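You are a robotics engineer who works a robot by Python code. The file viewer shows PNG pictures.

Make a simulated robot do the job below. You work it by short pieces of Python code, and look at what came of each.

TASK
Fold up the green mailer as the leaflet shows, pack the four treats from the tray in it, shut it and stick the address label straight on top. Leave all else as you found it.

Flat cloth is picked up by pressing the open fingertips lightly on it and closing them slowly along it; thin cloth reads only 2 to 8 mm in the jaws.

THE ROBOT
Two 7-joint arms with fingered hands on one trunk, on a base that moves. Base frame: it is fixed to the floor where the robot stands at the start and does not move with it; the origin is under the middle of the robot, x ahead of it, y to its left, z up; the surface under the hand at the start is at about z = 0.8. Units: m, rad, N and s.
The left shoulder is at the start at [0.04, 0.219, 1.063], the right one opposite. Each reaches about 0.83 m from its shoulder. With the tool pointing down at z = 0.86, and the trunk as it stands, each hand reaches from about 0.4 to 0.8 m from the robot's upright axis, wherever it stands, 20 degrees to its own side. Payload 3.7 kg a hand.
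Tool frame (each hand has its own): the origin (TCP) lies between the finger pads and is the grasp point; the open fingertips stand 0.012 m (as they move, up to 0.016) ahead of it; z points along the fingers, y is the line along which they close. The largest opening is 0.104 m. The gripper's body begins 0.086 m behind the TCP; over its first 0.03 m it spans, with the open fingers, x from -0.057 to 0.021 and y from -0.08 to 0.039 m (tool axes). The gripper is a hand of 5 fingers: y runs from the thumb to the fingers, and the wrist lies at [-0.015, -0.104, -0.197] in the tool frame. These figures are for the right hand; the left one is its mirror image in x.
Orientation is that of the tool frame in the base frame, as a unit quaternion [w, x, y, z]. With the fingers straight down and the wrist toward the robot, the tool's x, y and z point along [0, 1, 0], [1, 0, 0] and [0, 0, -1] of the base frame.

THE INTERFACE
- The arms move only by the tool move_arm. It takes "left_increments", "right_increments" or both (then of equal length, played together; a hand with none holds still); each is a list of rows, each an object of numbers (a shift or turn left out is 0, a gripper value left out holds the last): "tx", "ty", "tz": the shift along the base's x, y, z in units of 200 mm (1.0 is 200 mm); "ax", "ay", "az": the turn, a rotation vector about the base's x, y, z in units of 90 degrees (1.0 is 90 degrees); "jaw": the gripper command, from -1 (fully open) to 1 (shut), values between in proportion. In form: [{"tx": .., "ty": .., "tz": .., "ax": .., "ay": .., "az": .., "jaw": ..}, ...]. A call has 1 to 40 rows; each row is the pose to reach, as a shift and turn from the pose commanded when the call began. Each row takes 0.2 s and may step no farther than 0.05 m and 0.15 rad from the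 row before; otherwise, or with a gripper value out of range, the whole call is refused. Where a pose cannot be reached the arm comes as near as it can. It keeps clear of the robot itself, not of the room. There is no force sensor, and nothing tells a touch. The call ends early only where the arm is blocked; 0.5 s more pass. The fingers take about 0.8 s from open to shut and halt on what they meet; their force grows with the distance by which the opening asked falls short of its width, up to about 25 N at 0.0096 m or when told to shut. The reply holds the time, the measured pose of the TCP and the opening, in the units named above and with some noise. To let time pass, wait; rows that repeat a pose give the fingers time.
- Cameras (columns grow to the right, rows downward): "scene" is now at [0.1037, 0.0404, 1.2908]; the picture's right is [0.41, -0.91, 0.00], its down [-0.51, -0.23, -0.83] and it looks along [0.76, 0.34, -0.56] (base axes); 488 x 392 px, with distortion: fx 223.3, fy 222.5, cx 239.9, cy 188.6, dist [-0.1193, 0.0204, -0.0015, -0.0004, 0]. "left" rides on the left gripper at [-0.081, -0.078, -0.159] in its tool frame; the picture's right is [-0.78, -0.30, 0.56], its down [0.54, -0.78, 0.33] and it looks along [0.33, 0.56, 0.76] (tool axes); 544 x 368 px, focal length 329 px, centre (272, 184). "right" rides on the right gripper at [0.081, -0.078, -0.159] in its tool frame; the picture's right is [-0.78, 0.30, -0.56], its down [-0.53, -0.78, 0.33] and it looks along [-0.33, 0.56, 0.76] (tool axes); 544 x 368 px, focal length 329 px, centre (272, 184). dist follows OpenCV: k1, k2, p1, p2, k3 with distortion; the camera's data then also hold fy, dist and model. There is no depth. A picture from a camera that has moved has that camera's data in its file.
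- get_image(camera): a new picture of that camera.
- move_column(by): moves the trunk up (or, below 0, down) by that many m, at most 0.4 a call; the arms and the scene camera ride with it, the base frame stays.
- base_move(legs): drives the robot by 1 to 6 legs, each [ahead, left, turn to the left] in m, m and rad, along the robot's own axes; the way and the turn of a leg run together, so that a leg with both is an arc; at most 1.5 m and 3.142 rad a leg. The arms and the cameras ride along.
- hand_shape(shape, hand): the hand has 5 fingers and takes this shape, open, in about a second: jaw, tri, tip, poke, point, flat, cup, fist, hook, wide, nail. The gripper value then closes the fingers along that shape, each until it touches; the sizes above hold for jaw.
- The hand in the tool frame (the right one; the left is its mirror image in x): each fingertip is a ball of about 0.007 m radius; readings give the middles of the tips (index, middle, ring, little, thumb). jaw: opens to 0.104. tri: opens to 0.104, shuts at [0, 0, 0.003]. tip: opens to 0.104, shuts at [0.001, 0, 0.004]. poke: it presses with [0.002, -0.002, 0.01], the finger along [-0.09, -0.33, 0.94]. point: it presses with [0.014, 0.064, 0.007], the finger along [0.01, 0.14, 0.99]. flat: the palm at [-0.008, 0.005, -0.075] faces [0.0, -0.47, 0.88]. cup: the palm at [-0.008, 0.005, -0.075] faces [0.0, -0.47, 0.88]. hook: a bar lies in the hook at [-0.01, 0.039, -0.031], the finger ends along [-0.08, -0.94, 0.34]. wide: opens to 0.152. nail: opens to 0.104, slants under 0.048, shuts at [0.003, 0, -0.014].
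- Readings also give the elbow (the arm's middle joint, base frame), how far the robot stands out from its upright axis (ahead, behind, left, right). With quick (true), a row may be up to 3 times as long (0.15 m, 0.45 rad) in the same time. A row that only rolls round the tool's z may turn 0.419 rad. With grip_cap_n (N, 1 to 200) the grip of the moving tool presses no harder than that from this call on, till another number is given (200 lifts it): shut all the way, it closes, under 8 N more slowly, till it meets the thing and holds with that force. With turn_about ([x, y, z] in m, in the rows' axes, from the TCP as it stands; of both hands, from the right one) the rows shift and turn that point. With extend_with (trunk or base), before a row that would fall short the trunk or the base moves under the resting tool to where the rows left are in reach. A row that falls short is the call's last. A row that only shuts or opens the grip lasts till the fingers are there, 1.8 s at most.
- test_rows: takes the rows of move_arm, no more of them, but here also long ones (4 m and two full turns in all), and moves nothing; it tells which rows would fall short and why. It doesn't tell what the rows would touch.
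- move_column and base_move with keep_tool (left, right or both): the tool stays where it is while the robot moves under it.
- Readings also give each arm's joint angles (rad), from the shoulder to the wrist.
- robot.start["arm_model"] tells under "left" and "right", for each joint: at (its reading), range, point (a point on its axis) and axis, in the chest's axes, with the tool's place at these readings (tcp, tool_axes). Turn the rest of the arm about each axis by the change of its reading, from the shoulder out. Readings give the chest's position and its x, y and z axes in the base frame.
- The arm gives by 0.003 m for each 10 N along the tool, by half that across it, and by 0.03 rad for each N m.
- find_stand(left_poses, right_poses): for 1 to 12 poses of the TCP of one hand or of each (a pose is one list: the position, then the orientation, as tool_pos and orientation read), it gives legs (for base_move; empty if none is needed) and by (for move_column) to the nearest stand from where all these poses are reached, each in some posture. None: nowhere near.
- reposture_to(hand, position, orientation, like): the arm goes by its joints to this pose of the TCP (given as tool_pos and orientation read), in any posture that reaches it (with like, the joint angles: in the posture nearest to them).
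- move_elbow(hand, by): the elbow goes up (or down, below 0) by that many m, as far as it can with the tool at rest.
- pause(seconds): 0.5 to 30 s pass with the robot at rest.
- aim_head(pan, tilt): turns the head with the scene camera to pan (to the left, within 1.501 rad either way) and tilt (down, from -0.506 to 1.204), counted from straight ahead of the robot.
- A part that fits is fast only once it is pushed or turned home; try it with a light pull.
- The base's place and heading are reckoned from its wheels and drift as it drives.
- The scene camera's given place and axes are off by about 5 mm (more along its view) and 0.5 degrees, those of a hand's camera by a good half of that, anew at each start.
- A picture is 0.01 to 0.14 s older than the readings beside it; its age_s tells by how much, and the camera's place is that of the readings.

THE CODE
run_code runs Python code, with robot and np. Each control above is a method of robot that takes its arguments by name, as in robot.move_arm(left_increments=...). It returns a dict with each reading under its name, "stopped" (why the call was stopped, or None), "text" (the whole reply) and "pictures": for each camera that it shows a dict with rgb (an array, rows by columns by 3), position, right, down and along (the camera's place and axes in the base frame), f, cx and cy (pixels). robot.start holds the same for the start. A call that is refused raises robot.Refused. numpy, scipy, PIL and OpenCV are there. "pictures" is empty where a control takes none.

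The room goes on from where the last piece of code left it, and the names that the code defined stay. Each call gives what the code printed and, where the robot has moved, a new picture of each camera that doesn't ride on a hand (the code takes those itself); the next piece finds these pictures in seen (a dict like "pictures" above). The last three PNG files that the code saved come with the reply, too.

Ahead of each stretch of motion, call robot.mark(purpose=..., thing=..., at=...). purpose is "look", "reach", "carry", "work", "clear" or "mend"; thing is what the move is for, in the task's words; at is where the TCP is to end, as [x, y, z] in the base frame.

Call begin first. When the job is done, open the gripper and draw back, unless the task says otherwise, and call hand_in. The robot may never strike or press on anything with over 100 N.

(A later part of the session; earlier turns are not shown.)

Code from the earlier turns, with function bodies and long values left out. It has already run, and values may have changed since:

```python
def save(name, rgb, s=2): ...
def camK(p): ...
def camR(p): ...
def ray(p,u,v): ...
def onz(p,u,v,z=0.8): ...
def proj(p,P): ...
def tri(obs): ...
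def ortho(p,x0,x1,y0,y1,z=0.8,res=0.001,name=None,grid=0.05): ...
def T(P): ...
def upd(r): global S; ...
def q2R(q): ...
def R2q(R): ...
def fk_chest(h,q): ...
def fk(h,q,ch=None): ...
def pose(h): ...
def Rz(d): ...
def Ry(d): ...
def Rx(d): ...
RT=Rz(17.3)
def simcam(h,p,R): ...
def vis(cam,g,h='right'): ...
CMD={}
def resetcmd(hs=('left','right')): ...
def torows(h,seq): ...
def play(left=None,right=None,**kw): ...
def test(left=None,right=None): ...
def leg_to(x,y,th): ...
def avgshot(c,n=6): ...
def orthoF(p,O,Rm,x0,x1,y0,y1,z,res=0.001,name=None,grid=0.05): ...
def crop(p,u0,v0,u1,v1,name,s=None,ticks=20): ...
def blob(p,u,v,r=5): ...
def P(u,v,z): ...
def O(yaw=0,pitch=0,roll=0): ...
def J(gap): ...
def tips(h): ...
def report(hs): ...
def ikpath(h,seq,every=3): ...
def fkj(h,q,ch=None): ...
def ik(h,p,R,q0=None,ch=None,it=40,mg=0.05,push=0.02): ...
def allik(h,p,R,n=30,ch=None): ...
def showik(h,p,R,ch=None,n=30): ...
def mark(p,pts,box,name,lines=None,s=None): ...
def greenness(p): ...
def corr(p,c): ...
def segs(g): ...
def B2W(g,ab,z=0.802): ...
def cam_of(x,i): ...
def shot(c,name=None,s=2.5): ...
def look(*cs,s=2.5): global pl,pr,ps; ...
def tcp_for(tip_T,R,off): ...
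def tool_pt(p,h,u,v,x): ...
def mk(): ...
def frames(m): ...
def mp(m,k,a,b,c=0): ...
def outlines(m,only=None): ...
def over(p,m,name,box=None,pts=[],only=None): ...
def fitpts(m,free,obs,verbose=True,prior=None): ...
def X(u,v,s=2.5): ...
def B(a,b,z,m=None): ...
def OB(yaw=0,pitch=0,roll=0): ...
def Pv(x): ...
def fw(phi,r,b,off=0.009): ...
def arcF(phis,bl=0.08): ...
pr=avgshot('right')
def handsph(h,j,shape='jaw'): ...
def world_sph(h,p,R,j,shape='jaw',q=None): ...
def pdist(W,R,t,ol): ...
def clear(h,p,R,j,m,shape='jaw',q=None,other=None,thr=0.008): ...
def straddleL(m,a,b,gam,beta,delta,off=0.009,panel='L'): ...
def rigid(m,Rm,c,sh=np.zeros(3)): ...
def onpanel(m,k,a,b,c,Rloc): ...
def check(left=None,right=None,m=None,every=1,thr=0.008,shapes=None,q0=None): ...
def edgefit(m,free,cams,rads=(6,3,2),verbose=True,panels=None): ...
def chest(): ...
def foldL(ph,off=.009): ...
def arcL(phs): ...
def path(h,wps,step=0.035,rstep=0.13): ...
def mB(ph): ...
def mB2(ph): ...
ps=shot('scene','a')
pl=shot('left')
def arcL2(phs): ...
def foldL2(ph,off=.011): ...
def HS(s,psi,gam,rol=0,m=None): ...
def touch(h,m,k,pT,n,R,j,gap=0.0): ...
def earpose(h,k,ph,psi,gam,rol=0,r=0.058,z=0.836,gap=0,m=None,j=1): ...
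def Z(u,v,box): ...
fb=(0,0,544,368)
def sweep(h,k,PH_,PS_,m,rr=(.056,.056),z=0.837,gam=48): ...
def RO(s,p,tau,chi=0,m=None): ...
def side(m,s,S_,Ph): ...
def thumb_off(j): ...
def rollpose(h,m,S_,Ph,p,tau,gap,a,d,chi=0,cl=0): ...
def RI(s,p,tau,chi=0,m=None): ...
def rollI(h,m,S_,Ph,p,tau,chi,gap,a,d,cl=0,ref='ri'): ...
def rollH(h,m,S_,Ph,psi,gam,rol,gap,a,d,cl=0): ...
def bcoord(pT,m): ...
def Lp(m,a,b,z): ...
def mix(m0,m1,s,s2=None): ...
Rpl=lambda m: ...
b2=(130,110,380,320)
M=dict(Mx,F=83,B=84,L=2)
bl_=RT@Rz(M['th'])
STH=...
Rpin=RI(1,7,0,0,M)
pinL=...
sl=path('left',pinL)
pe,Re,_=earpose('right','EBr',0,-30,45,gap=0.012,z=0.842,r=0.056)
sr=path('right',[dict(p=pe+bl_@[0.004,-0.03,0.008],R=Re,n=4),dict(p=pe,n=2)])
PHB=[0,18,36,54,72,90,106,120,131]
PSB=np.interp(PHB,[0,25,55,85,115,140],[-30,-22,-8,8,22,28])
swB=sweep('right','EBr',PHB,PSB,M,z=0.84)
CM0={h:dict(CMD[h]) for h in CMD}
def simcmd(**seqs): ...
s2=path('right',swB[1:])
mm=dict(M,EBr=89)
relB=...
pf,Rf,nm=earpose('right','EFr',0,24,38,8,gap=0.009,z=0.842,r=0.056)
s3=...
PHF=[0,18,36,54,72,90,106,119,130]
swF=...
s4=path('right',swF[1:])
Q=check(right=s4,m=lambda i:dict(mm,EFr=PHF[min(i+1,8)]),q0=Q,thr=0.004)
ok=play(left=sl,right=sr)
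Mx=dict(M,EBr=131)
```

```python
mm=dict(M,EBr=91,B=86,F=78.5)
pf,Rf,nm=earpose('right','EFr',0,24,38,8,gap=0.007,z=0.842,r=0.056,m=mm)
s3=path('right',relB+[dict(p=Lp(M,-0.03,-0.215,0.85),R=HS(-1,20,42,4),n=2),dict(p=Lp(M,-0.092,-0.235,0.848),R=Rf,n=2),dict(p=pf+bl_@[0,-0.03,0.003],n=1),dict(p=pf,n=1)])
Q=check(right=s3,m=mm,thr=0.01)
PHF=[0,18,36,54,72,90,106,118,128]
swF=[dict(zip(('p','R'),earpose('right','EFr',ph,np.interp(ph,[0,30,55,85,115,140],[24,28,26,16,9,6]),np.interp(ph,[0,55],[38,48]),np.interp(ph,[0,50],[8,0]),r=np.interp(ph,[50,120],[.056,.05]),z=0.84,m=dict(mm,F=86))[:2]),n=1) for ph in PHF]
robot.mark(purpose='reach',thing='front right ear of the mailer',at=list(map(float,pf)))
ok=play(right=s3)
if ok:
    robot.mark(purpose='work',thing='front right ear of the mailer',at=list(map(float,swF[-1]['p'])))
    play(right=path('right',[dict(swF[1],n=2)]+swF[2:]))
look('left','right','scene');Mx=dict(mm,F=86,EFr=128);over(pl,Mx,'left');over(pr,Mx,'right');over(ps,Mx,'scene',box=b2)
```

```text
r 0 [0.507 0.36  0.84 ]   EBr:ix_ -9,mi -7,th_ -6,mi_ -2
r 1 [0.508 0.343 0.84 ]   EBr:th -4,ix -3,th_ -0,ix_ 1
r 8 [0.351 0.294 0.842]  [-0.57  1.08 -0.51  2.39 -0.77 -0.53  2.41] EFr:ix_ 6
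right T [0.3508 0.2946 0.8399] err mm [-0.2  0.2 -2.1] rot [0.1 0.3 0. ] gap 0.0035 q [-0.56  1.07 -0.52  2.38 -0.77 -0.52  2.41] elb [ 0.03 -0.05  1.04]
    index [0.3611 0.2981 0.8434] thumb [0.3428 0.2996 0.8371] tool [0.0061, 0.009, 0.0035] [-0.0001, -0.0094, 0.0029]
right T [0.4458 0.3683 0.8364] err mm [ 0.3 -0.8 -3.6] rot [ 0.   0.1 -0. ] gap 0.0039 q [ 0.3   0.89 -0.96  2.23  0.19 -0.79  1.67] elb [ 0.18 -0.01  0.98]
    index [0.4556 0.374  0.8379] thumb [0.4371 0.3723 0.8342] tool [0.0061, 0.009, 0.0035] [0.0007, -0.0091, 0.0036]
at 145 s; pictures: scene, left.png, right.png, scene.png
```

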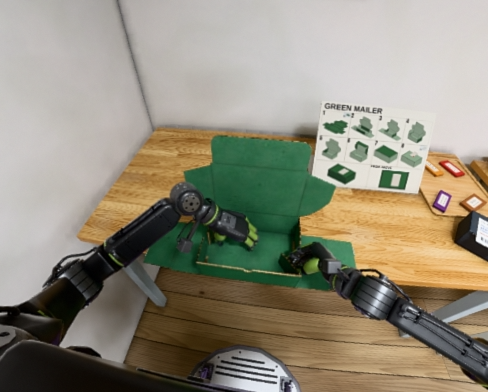

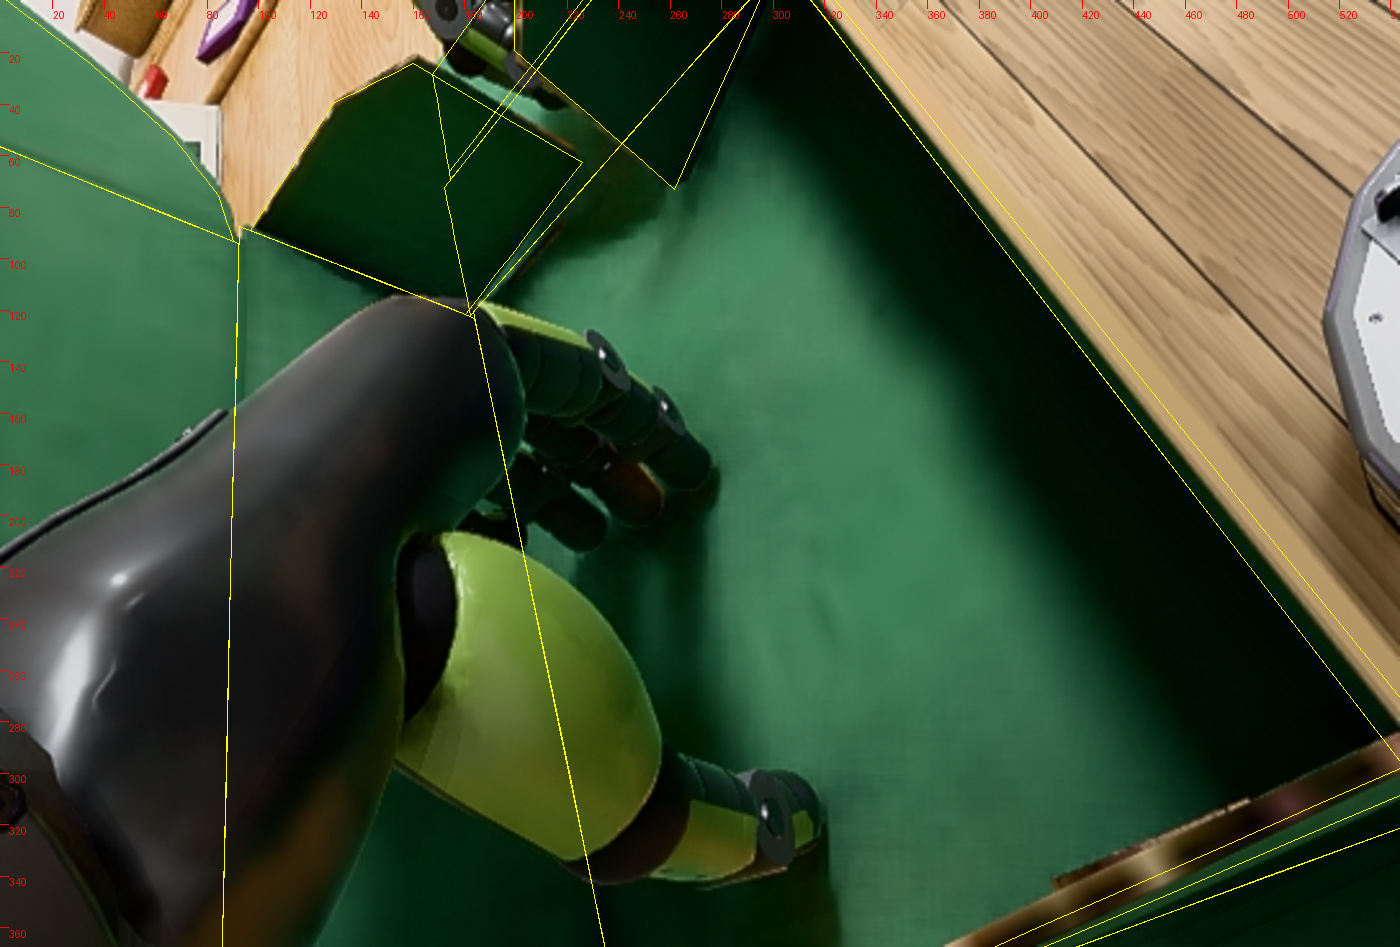

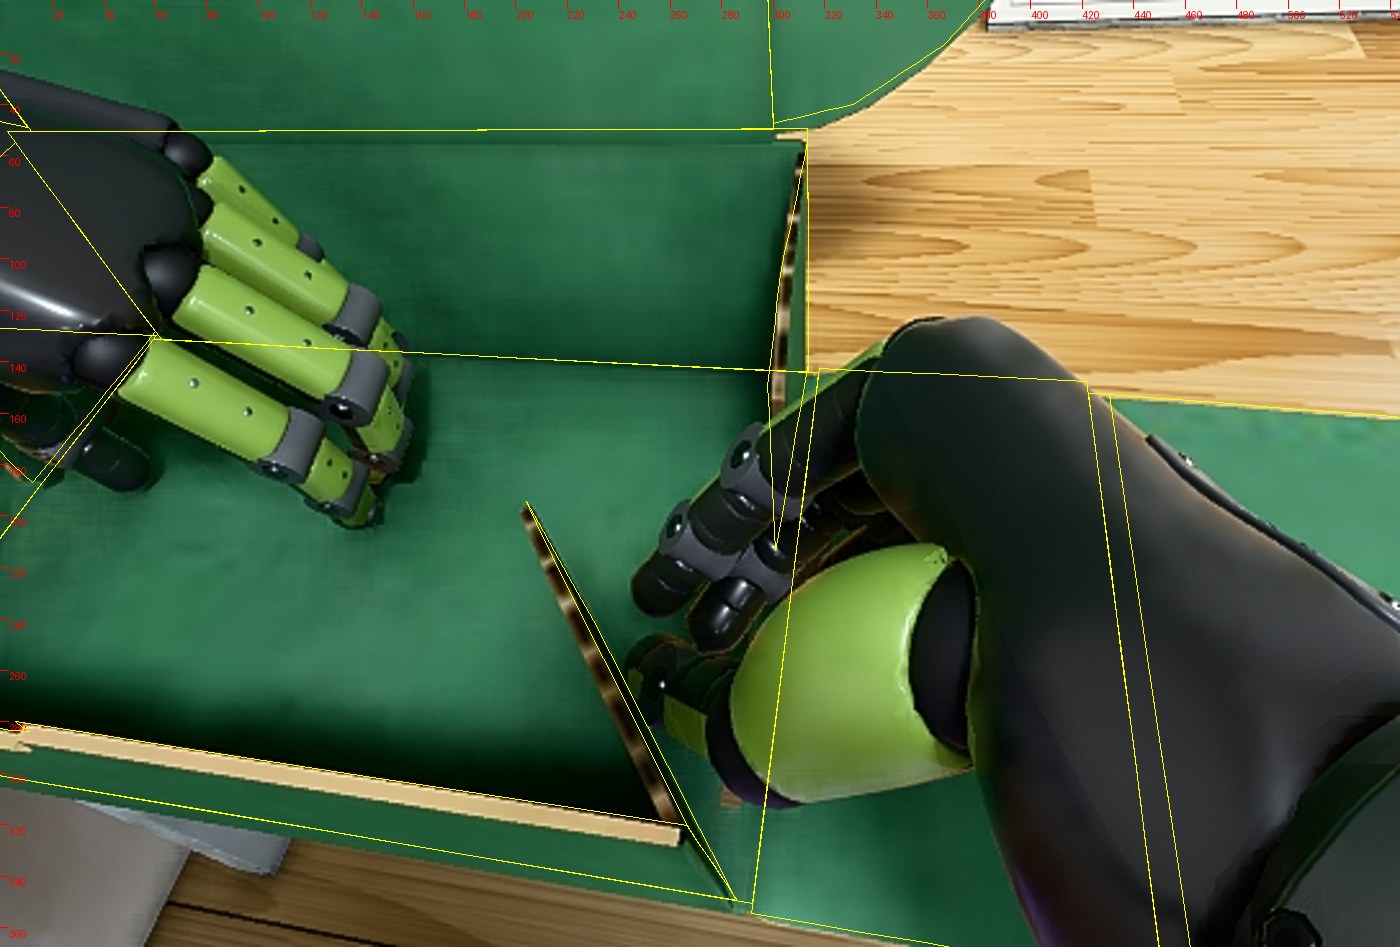

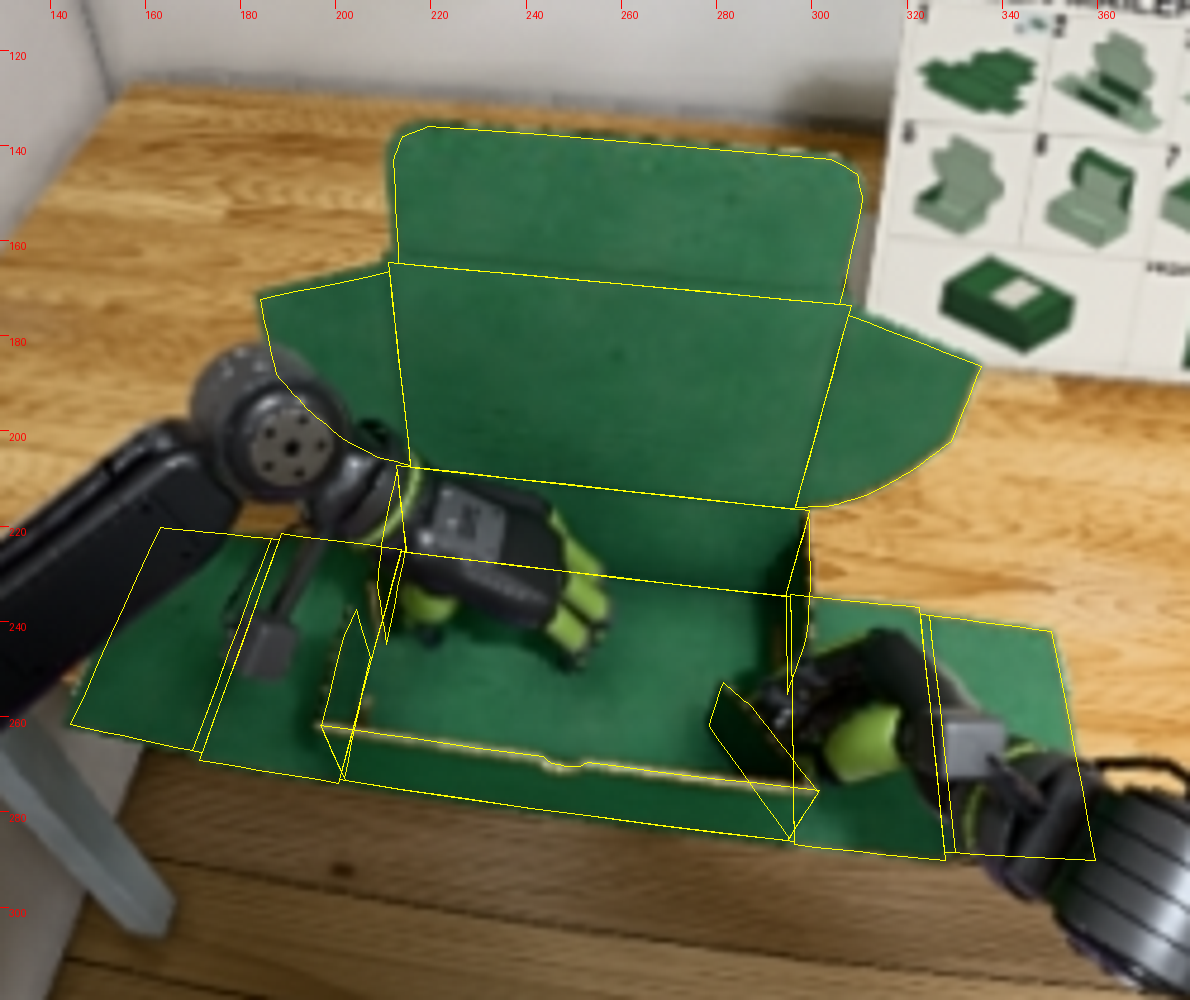

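```python
obs=[(pr,'EFr',-0.146,-0.202,*Z(525,508,fb)),(pr,'F',-0.1643,-0.1255,*Z(682,836,fb)),(pr,'F',-0.1643,-0.011,*Z(18,731,fb)),(pr,'B',0.1655,-0.1255,*Z(809,137,fb)),(pr,'Sr',0.083,-0.213,*Z(1088,383,fb)),(pr,'Ir',(0.078,-0.219),(0.075,-0.2988),*Z(1380,417,fb)),(pr,'base',-0.081,-0.129,*Z(745,912,fb)),
(pl,'EBr',0.146,-0.202,*Z(414,57,fb)),(pl,'EBr',0.085,-0.202,*Z(577,153,fb)),(pl,'B',0.1655,-0.1255,*Z(243,228,fb)),(pl,'EFr',-0.085,-0.202,*Z(674,187,fb)),
(ps,'Ir',0.075,-0.2988,*Z(1056,632,b2)),(ps,'Il',-0.075,0.2988,*Z(68,724,b2)),(ps,'Dr',0.292,-0.19,*Z(981,364,b2)),(ps,'Dl',0.292,0.19,*Z(256,293,b2))]
Mx=fitpts(dict(mm,F=86,EFr=128),['u','v','th','B','L','F','EBr','EFr'],obs)
M=dict(Mx,EFr=87);bl_=RT@Rz(M['th'])
def nullmove(h,p,R,q,dz):
    z0=fkj(h,q)[2][3][2]
    for _ in range(200):
        _,_,pts,Jm=fkj(h,q)
        if abs(pts[3][2]-z0)>=abs(dz):break
        n=np.linalg.svd(Jm)[2][-1];n*=np.sign((fkj(h,q+n*1e-3)[2][3][2]-pts[3][2])*dz);q=ik(h,p,R,q+0.02*n,push=0)[0]
    return q
def qtrace(h,sq,q,every=1):
    for i,(p,R,j) in enumerate(sq):
        q2,e=ik(h,p,R,q)
        if i%every==0 or e>1e-3:print(i,np.round(T(p),3),'e%.3f'%e,np.round(q2,2),'dq %.2f'%np.abs(q2-q).max(),np.round(T(fkj(h,q2)[2][3]),2))
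        q=q2
    return q
STH=np.array([(0,0,38,33,0,.012,-.056,.045),(20,10,36,35,6,.02,-.053,.045),(45,18,28,41,20,.04,-.046,.046),(70,24,20,48,38,.065,-.04,.05),(90,30,14,54,56,.085,-.034,.05),(90,60,8,59,72,.08,-.028,.05),(90,90,4,63,82,.064,-.024,.05),(90,120,2,70,86,.052,-.022,.05),(90,150,0,79,90,.033,-.022,.05),(90,178,0,86,90,.010,-.022,.05)])
def stage(t):return [np.interp(t,STH[:,0]+STH[:,1],STH[:,k]) for k in range(8)]
TT=[0,10,22,35,49,63,78,94,107,120,135,150,165,180,195,210,225,240,254,268]
RS=[rollH('right',M,*stage(t)) for t in TT]
p0_,R0_,j0_,_=RS[0]
relF=[dict(zip(('p','R'),earpose('right','EFr',ph,psi,48,z=0.842,r=0.05,gap=g,m=M)[:2]),n=1) for ph,psi,g in((110,11,0),(90,15,0),(80,16,0.012))]
wa=relF+[dict(p=Lp(M,-0.05,-0.225,0.848),R=HS(-1,24,44),n=2),dict(p=Lp(M,-0.075,-0.315,0.835),R=HS(-1,32,38),n=3),dict(p=Lp(M,-0.095,-0.33,0.785),R=R0_,j=j0_,n=2),dict(p=p0_+bl_@[-0.012,-0.025,-0.012],n=2),dict(p=p0_-[0,0,0.006],n=1)]
sa=path('right',wa);Q=check(right=sa,m=M,thr=0.01)
seq=[r[:3] for r in RS]
qtrace('right',seq,Q['right'],2);print('low');qtrace('right',seq,nullmove('right',*sa[-1][:2],Q['right'],-0.05),2)
```

```text
{'u': 0.4777, 'v': 0.4773, 'th': 0.4438, 'B': 85.681, 'L': 0.9398, 'F': 85.9258, 'EBr': 88.3673, 'EFr': 127.829} [ 0.1 -0.8  0.8 -0.2 -3.1 -1.  -0.4 -2.4 -0.1  0.8 -0.7  2.3 -1.1 -0.6 -0.9  1.8  0.4 -1.  -1.4  1.  -0.2 -0.8  0.3  0.5  0.2 -0.  -0.   1.2  0.7]
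r 0 [0.447 0.355 0.842]   EFr:th_ -10,ix_ -8,mi -7,mi_ -3 | EBr:ix_ 9
r 1 [0.445 0.339 0.842]   EFr:ix -3,th -3,th_ 1,ix_ 1
r 6 [0.413 0.192 0.839]   Ir:ri 9
r 12 [0.409 0.216 0.764]  [-0.58  0.77 -0.3   2.04 -0.81 -0.36  2.59] Ir:ix_ 4
0 [0.409 0.216 0.77 ] e0.000 [-0.59  0.78 -0.3   2.06 -0.79 -0.38  2.57] dq 0.03 [-0.01  0.    0.98]
2 [0.409 0.216 0.824] e0.000 [-0.63  0.95 -0.26  2.23 -0.69 -0.46  2.52] dq 0.09 [ 0.01 -0.03  1.02]
4 [0.408 0.24  0.876] e0.000 [-0.6   1.16 -0.27  2.38 -0.61 -0.51  2.4 ] dq 0.11 [ 0.04 -0.07  1.06]
6 [0.405 0.277 0.911] e0.000 [-0.35  1.32 -0.43  2.44 -0.5  -0.42  2.16] dq 0.17 [ 0.09 -0.08  1.1 ]
8 [0.408 0.318 0.921] e0.000 [ 0.3   1.33 -0.95  2.39 -0.08 -0.24  1.54] dq 0.34 [ 0.14 -0.08  1.1 ]
10 [0.424 0.343 0.91 ] e0.000 [ 1.24  1.22 -1.84  2.22  0.36  0.    1.  ] dq 0.50 [ 0.22 -0.07  1.14]
12 [0.445 0.359 0.894] e0.000 [ 1.61  0.99 -2.23  2.02  0.28  0.24  1.02] dq 0.11 [ 0.29 -0.04  1.18]
14 [0.456 0.369 0.875] e0.000 [ 1.69  0.82 -2.33  1.9   0.19  0.33  1.08] dq 0.07 [ 0.33 -0.    1.2 ]
16 [0.461 0.367 0.855] e0.000 [ 1.77  0.67 -2.43  1.83  0.1   0.34  1.17] dq 0.08 [0.36 0.03 1.22]
18 [0.463 0.357 0.842] e0.000 [ 1.83  0.57 -2.51  1.81 -0.04  0.33  1.33] dq 0.11 [0.37 0.06 1.24]
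low
0 [0.409 0.216 0.77 ] e0.000 [-0.65  0.28  0.09  2.06  0.65 -0.32  0.78] dq 0.02 [-0.07  0.13  0.93]
2 [0.409 0.216 0.824] e0.000 [-0.68  0.33  0.15  2.23  0.64 -0.44  0.8 ] dq 0.09 [-0.07  0.12  0.94]
4 [0.408 0.24  0.876] e0.000 [-0.66  0.47  0.14  2.38  0.65 -0.53  0.76] dq 0.11 [-0.05  0.07  0.95]
6 [0.405 0.277 0.911] e0.000 [-0.56  0.73  0.05  2.44  0.73 -0.52  0.64] dq 0.15 [-0.01  0.01  0.97]
8 [0.408 0.318 0.921] e0.000 [-0.24  1.03 -0.27  2.39  0.9  -0.42  0.4 ] dq 0.19 [ 0.08 -0.05  1.01]
10 [0.424 0.343 0.91 ] e0.000 [ 0.34  1.13 -0.8   2.22  1.5  -0.37 -0.29] dq 0.44 [ 0.16 -0.06  1.05]
12 [0.445 0.359 0.894] e0.000 [ 0.5   0.96 -0.84  2.02  1.78 -0.66 -0.77] dq 0.13 [ 0.21 -0.03  1.02]
14 [0.456 0.369 0.875] e0.000 [ 0.61  0.85 -0.9   1.9   1.76 -0.84 -0.88] dq 0.06 [ 0.24 -0.01  1.01]
16 [0.461 0.367 0.855] e0.000 [ 0.7   0.79 -0.97  1.83  1.67 -0.96 -0.88] dq 0.06 [0.26 0.01 1.01]
18 [0.463 0.357 0.842] e0.000 [ 0.78  0.76 -1.04  1.81  1.57 -1.05 -0.83] dq 0.05 [0.28 0.01 1.02]
at 145 s; pictures: none, as the robot has not moved
```

```python
for t,r_ in list(zip(TT,RS))[7:]:print(t,np.round(bcoord(T(r_[0]),M),3),round((1-r_[2])*.052,3),clear('right',*r_[:3],r_[3],thr=0.012,other=world_sph('left',CMD['left']['p'],CMD['left']['R'],CMD['left']['j'])))
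robot.mark(purpose='reach',thing='right side flap of the mailer',at=list(map(float,sa[-1][0])))
ok=play(right=sa[:-1])
r=upd(robot.move_elbow(hand='right',by=-0.06));print(r['stopped']);report(['right','left'])
look('left','right','scene');over(pr,M,'right');over(ps,M,'scene',box=b2)
```

```text
94 [-0.074 -0.176  0.921] 0.065 Ir:ix -0,ix_ 3,mi 12
107 [-0.071 -0.158  0.921] 0.075 Ir:ix -0,ix_ 4,mi 9
120 [-0.065 -0.141  0.916] 0.085 Ir:ix -0,ix_ 4,mi 6,mi_ 11
135 [-0.054 -0.134  0.91 ] 0.082 Ir:ix -0,mi 3,ix_ 5,mi_ 8
150 [-0.043 -0.127  0.903] 0.08 Ir:ix -0,mi 1,ix_ 5,ri 6
165 [-0.034 -0.118  0.894] 0.072 Ir:mi -0,ix 0,ri 3,mi_ 5
180 [-0.026 -0.112  0.885] 0.064 EFr:th 7 | Sr:th 7,th_ 12 | Ir:mi -0,ix 1,ri 2,mi_ 5
195 [-0.023 -0.108  0.875] 0.058 EFr:th 3,th_ 8 | Sr:th 2,th_ 7 | Ir:mi -0,ix 1,ri 2,mi_ 5
210 [-0.019 -0.108  0.864] 0.052 EFr:th 1,th_ 6 | Sr:th 1,th_ 6 | Ir:mi -0,ix 1,ri 1,mi_ 6
225 [-0.017 -0.11   0.855] 0.042 EFr:th -1,th_ 4 | Sr:th -1,th_ 4 | Ir:mi -0,ix 1,ri 1,ix_ 5
240 [-0.016 -0.115  0.847] 0.033 EFr:th 0,th_ 4 | Sr:th 0,th_ 4 | Ir:mi -0,ix -0,ri 1,ix_ 4
254 [-0.016 -0.12   0.842] 0.022 EFr:th -0,th_ 4 | Sr:th -0,th_ 4 | Ir:ix -0,mi -0,ri 0,li 2
268 [-0.016 -0.125  0.84 ] 0.01 EFr:th -1,th_ 4,ix 8,mi 9 | EBr:li 5,ri 6,li_ 8,ri_ 10 | Sr:th -1,th_ 4,li 7,ri 8 | Ir:li -0,ri 0,ix 0,mi 0
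right T [0.398  0.1926 0.7547] err mm [ 0.4  2.1 -2.9] rot [ 0.3 -0.   0.1] gap 0.0097 q [-0.68  0.68 -0.13  1.98 -0.75 -0.18  2.48] elb [-0.04  0.03  0.98]
    index [0.4124 0.1908 0.7574] thumb [0.3883 0.2033 0.7531] tool [0.0063, 0.0125, 0.0047] [0.0, -0.0142, 0.0031]
None
right T [0.3984 0.1916 0.7547] err mm [ 0.8  1.2 -2.9] rot [ 0.3 -0.   0.1] gap 0.0097 q [-0.65  0.19  0.23  1.99  1.12 -0.4   0.28] elb [-0.07  0.16  0.92]
    index [0.4128 0.1898 0.7574] thumb [0.3887 0.2023 0.7531] tool [0.0063, 0.0125, 0.0047] [0.0, -0.0142, 0.0031]
left T [0.4916 0.5274 0.8147] err mm [-0.6  0.  11.2] rot [-0.4 -0.5  0.2] gap 0.0693 q [ 0.53  0.55 -0.7   1.79  1.16 -1.29 -0.86] elb [0.26 0.82 0.95]
    index [0.4877 0.4837 0.8099] thumb [0.4925 0.5696 0.8112] tool [-0.0051, 0.0436, 0.0045] [0.0011, -0.0422, 0.0034]
at 150 s; pictures: scene, left.png, right.png, scene.png
```

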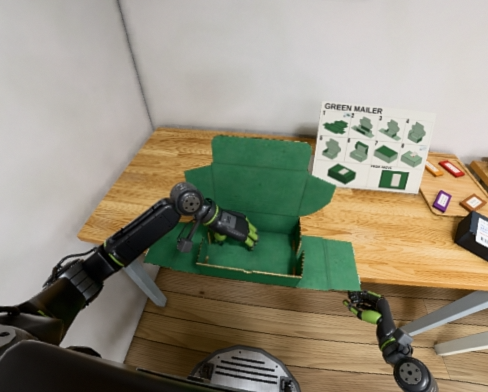

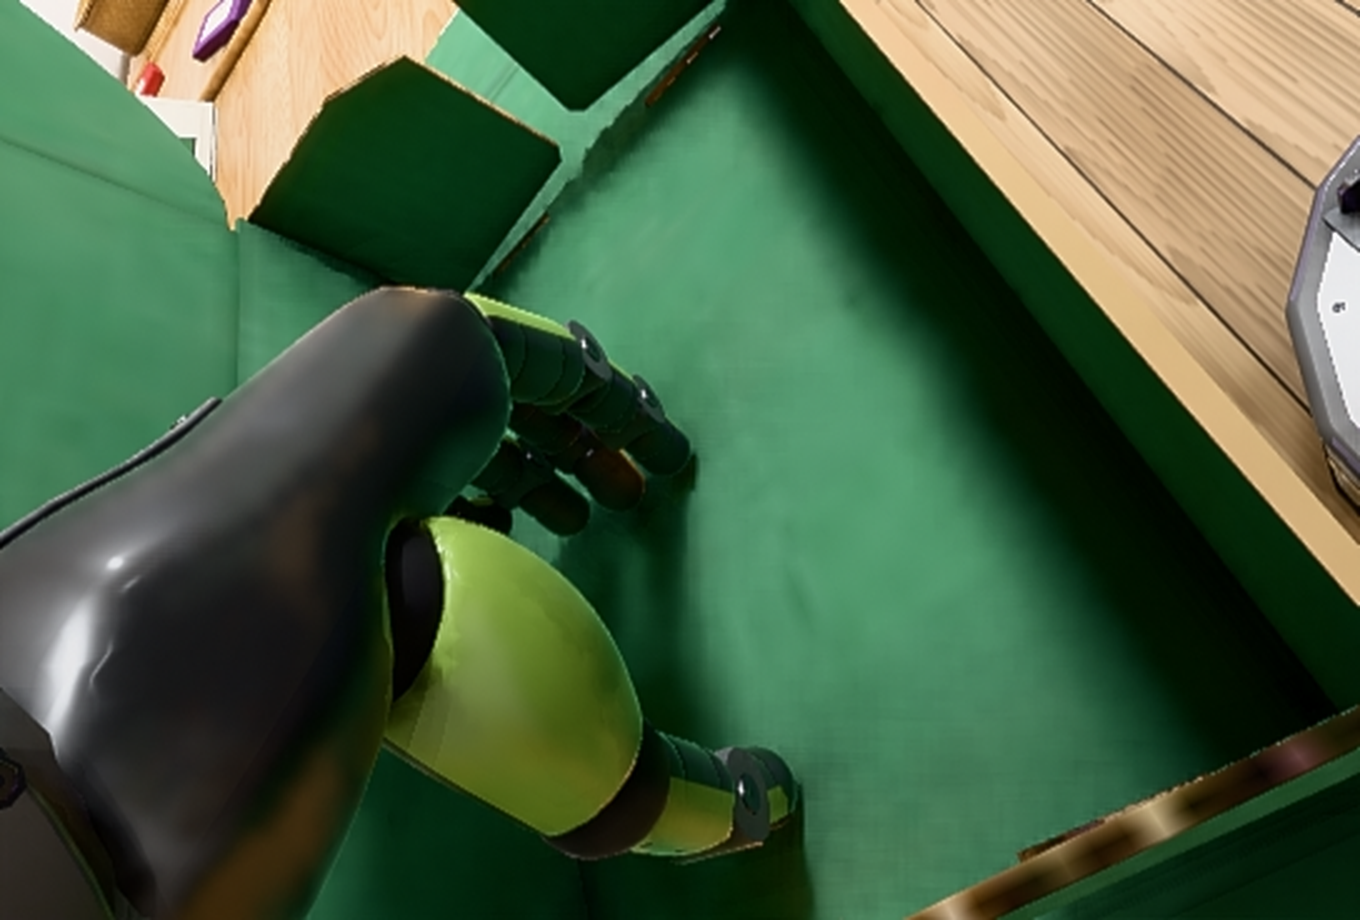

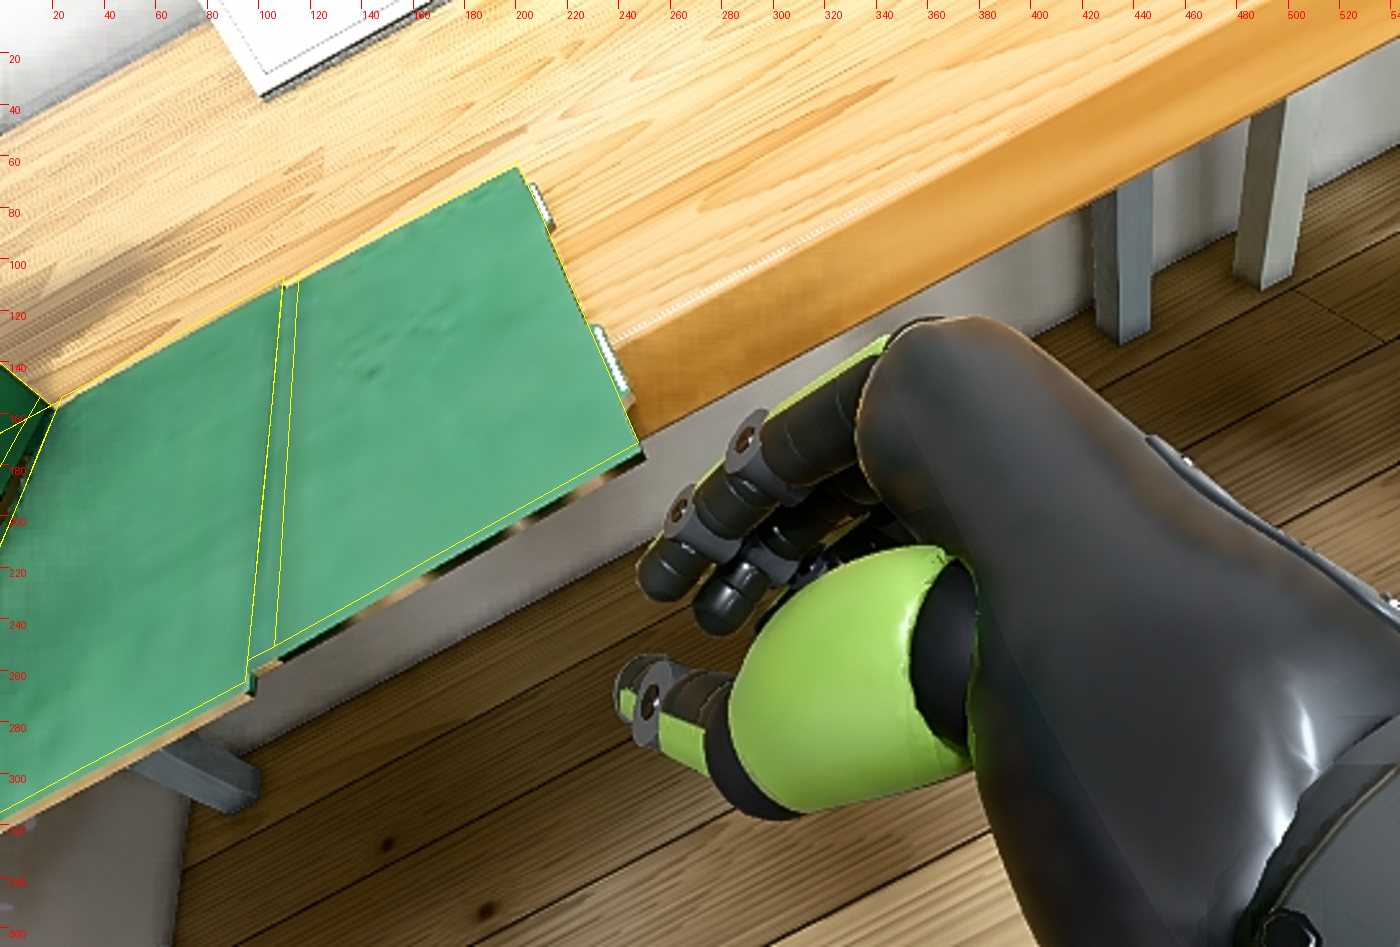

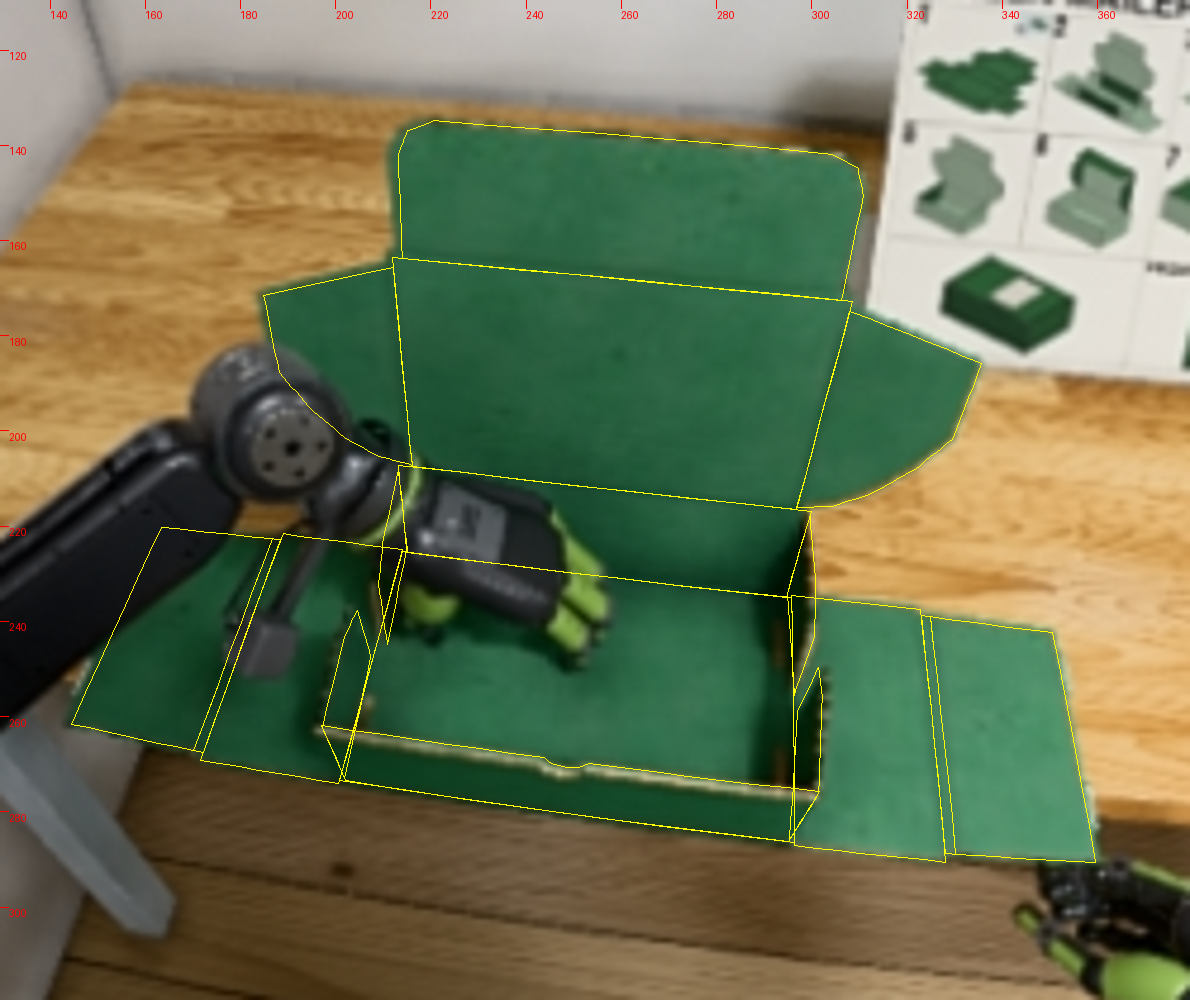

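```python
def wp(r_):return dict(p=r_[0],R=r_[1],j=r_[2],n=1)
robot.mark(purpose='work',thing='right side wall of the mailer',at=list(map(float,RS[9][0])))
sq=path('right',[dict(p=RS[0][0]-[0,0,0.004],n=1)]+[wp(r_) for r_ in RS[1:10]]);print(len(sq))
play(right=sq)
look('left','right','scene');over(pl,RS[9][3],'left');over(pr,RS[9][3],'right');over(ps,RS[9][3],'scene',box=b2)
```

```text
16
right T [0.4142 0.335  0.9129] err mm [ 0.7 -0.8 -3.3] rot [-0.2 -0.  -0.2] gap 0.0884 q [-0.13  0.89 -0.26  2.31  1.23 -0.6  -0.1 ] elb [ 0.09 -0.02  0.98]
    index [0.447  0.3685 0.9372] thumb [0.3791 0.3103 0.8852] tool [0.0064, 0.0523, 0.0039] [-0.0003, -0.0509, 0.0035]
at 154 s; pictures: scene, left.png, right.png, scene.png
```

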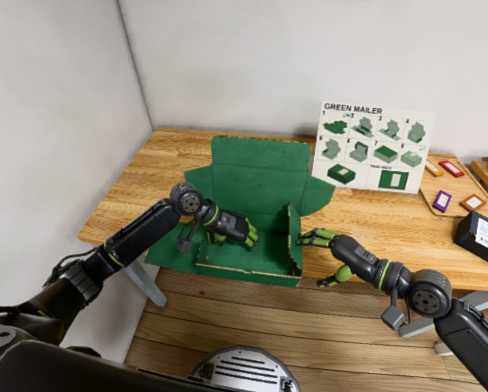

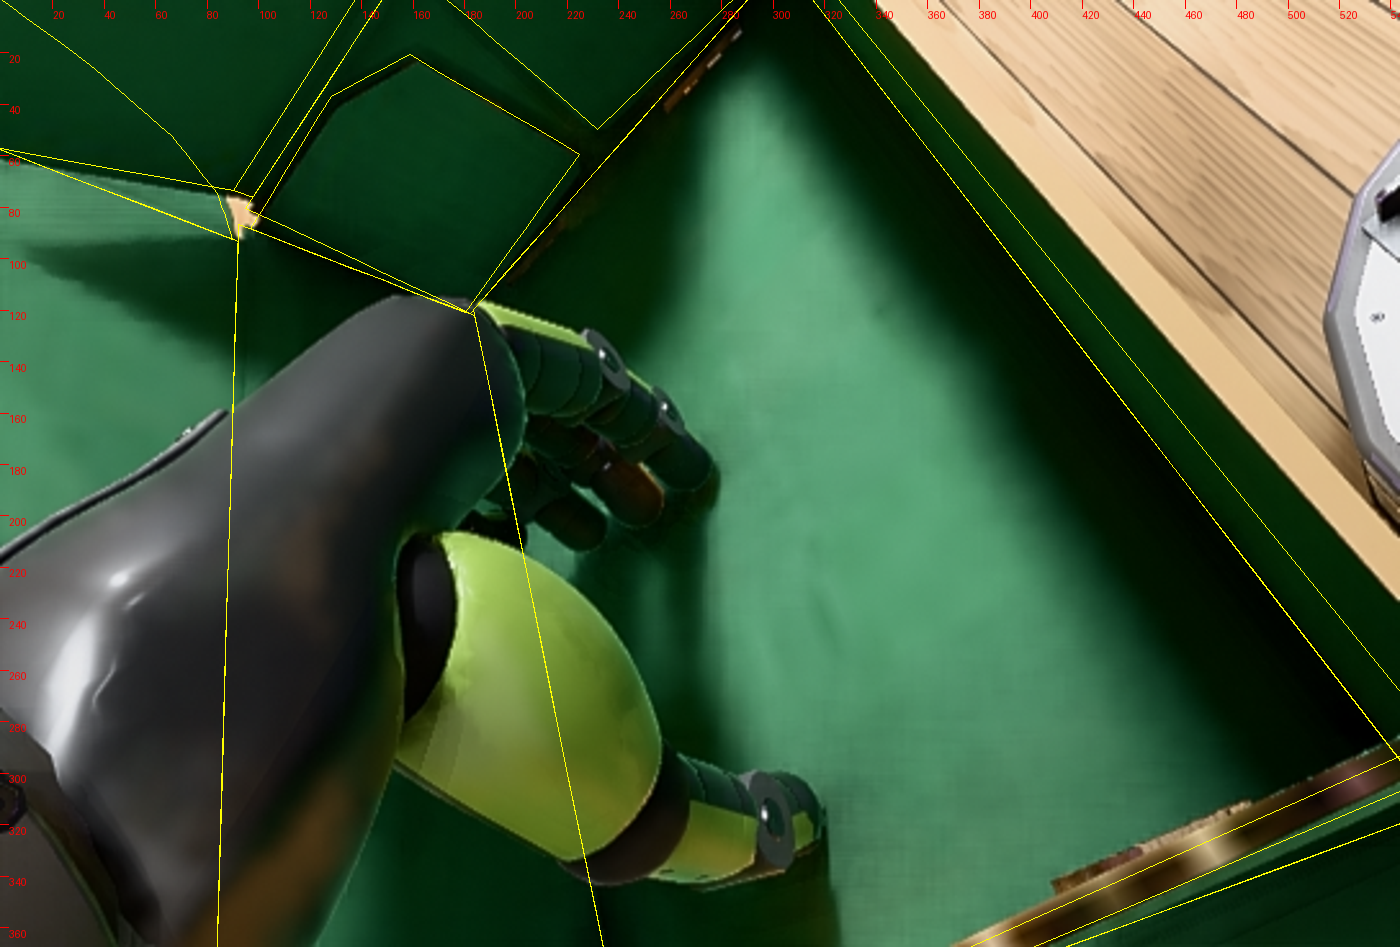

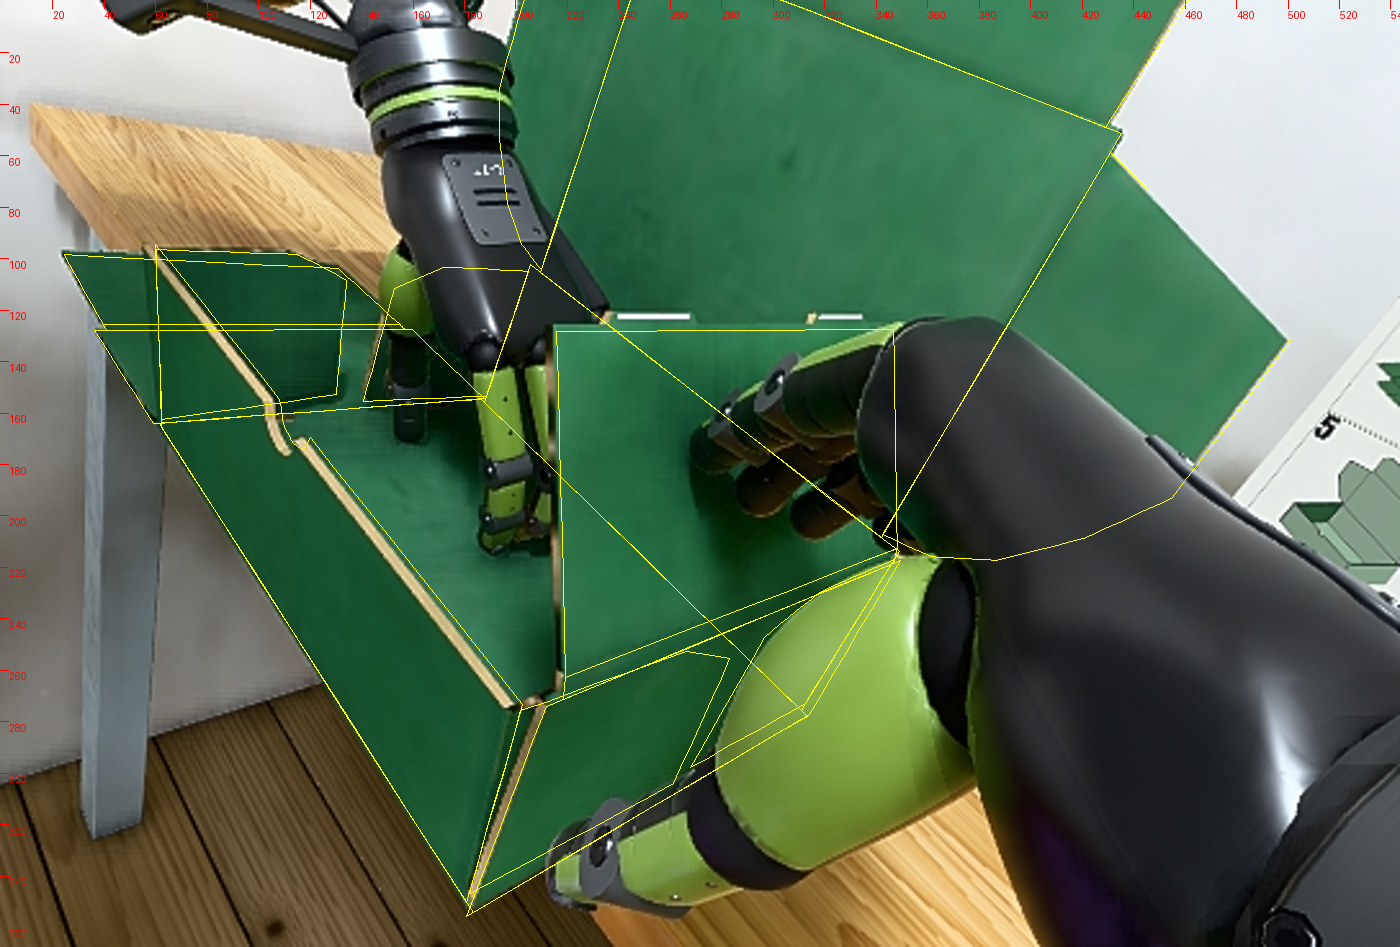

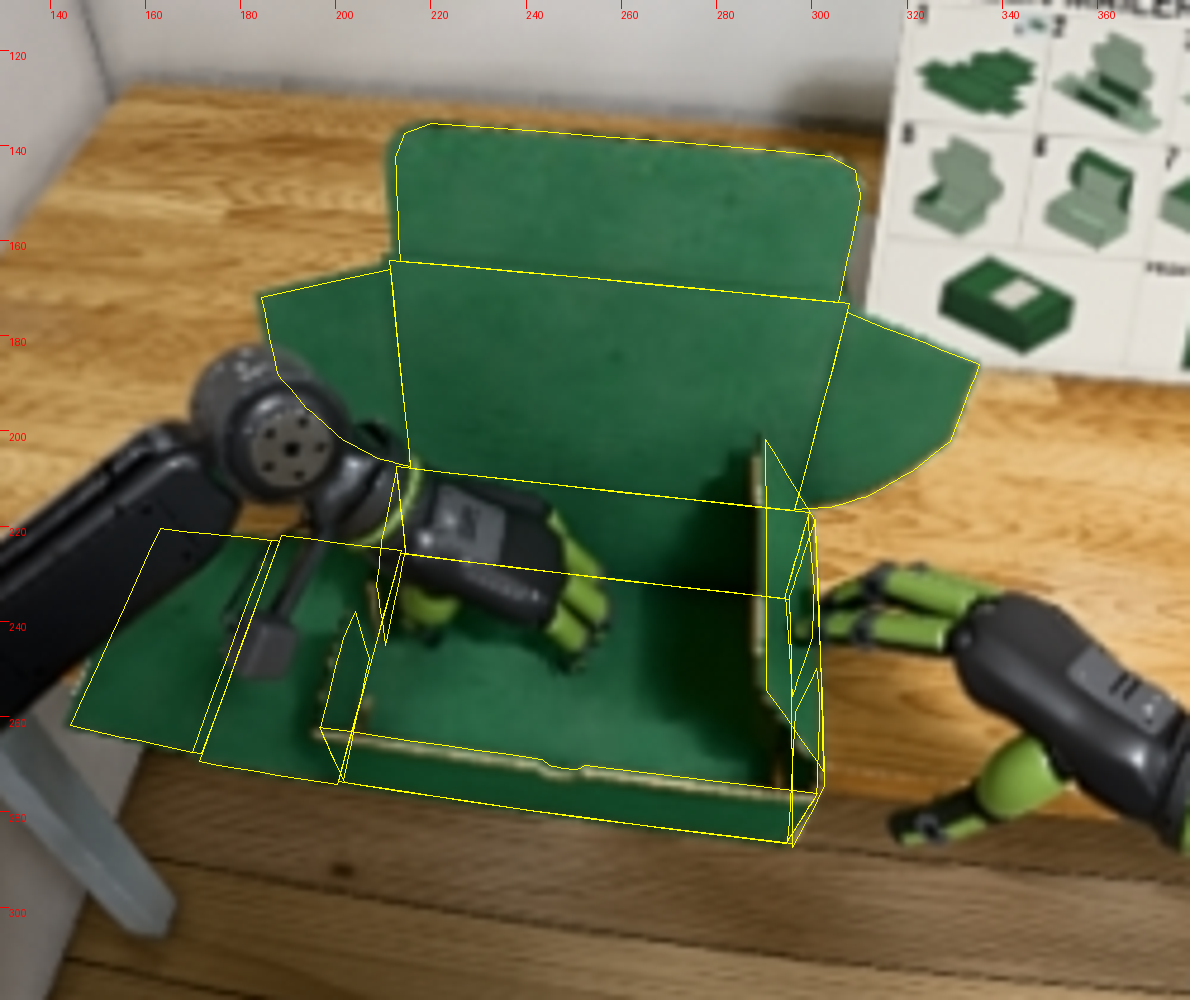

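```python
robot.mark(purpose='work',thing='right inner flap of the mailer',at=list(map(float,RS[17][0])))
def wp2(r_,dg=0.002):return dict(p=r_[0]+[0,0,0.002],R=r_[1],j=r_[2]-2*dg/0.104,n=1)
sq=path('right',[wp2(r_) for r_ in RS[10:18]]);print(len(sq))
play(right=sq)
look('left','right','scene');over(pl,RS[17][3],'left');over(pr,RS[17][3],'right');over(ps,RS[17][3],'scene',box=b2)
```

```text
10
right T [0.4634 0.3631 0.8475] err mm [ 0.8  1.  -1.9] rot [ 0.  -0.1  0.3] gap 0.0427 q [ 0.57  0.66 -0.74  1.8   1.5  -1.22 -0.9 ] elb [0.26 0.04 0.97]
    index [0.4574 0.3921 0.8482] thumb [0.4642 0.3404 0.8408] tool [0.0056, 0.0286, 0.0048] [-0.0005, -0.0236, 0.0022]
at 157 s; pictures: scene, left.png, right.png, scene.png
```

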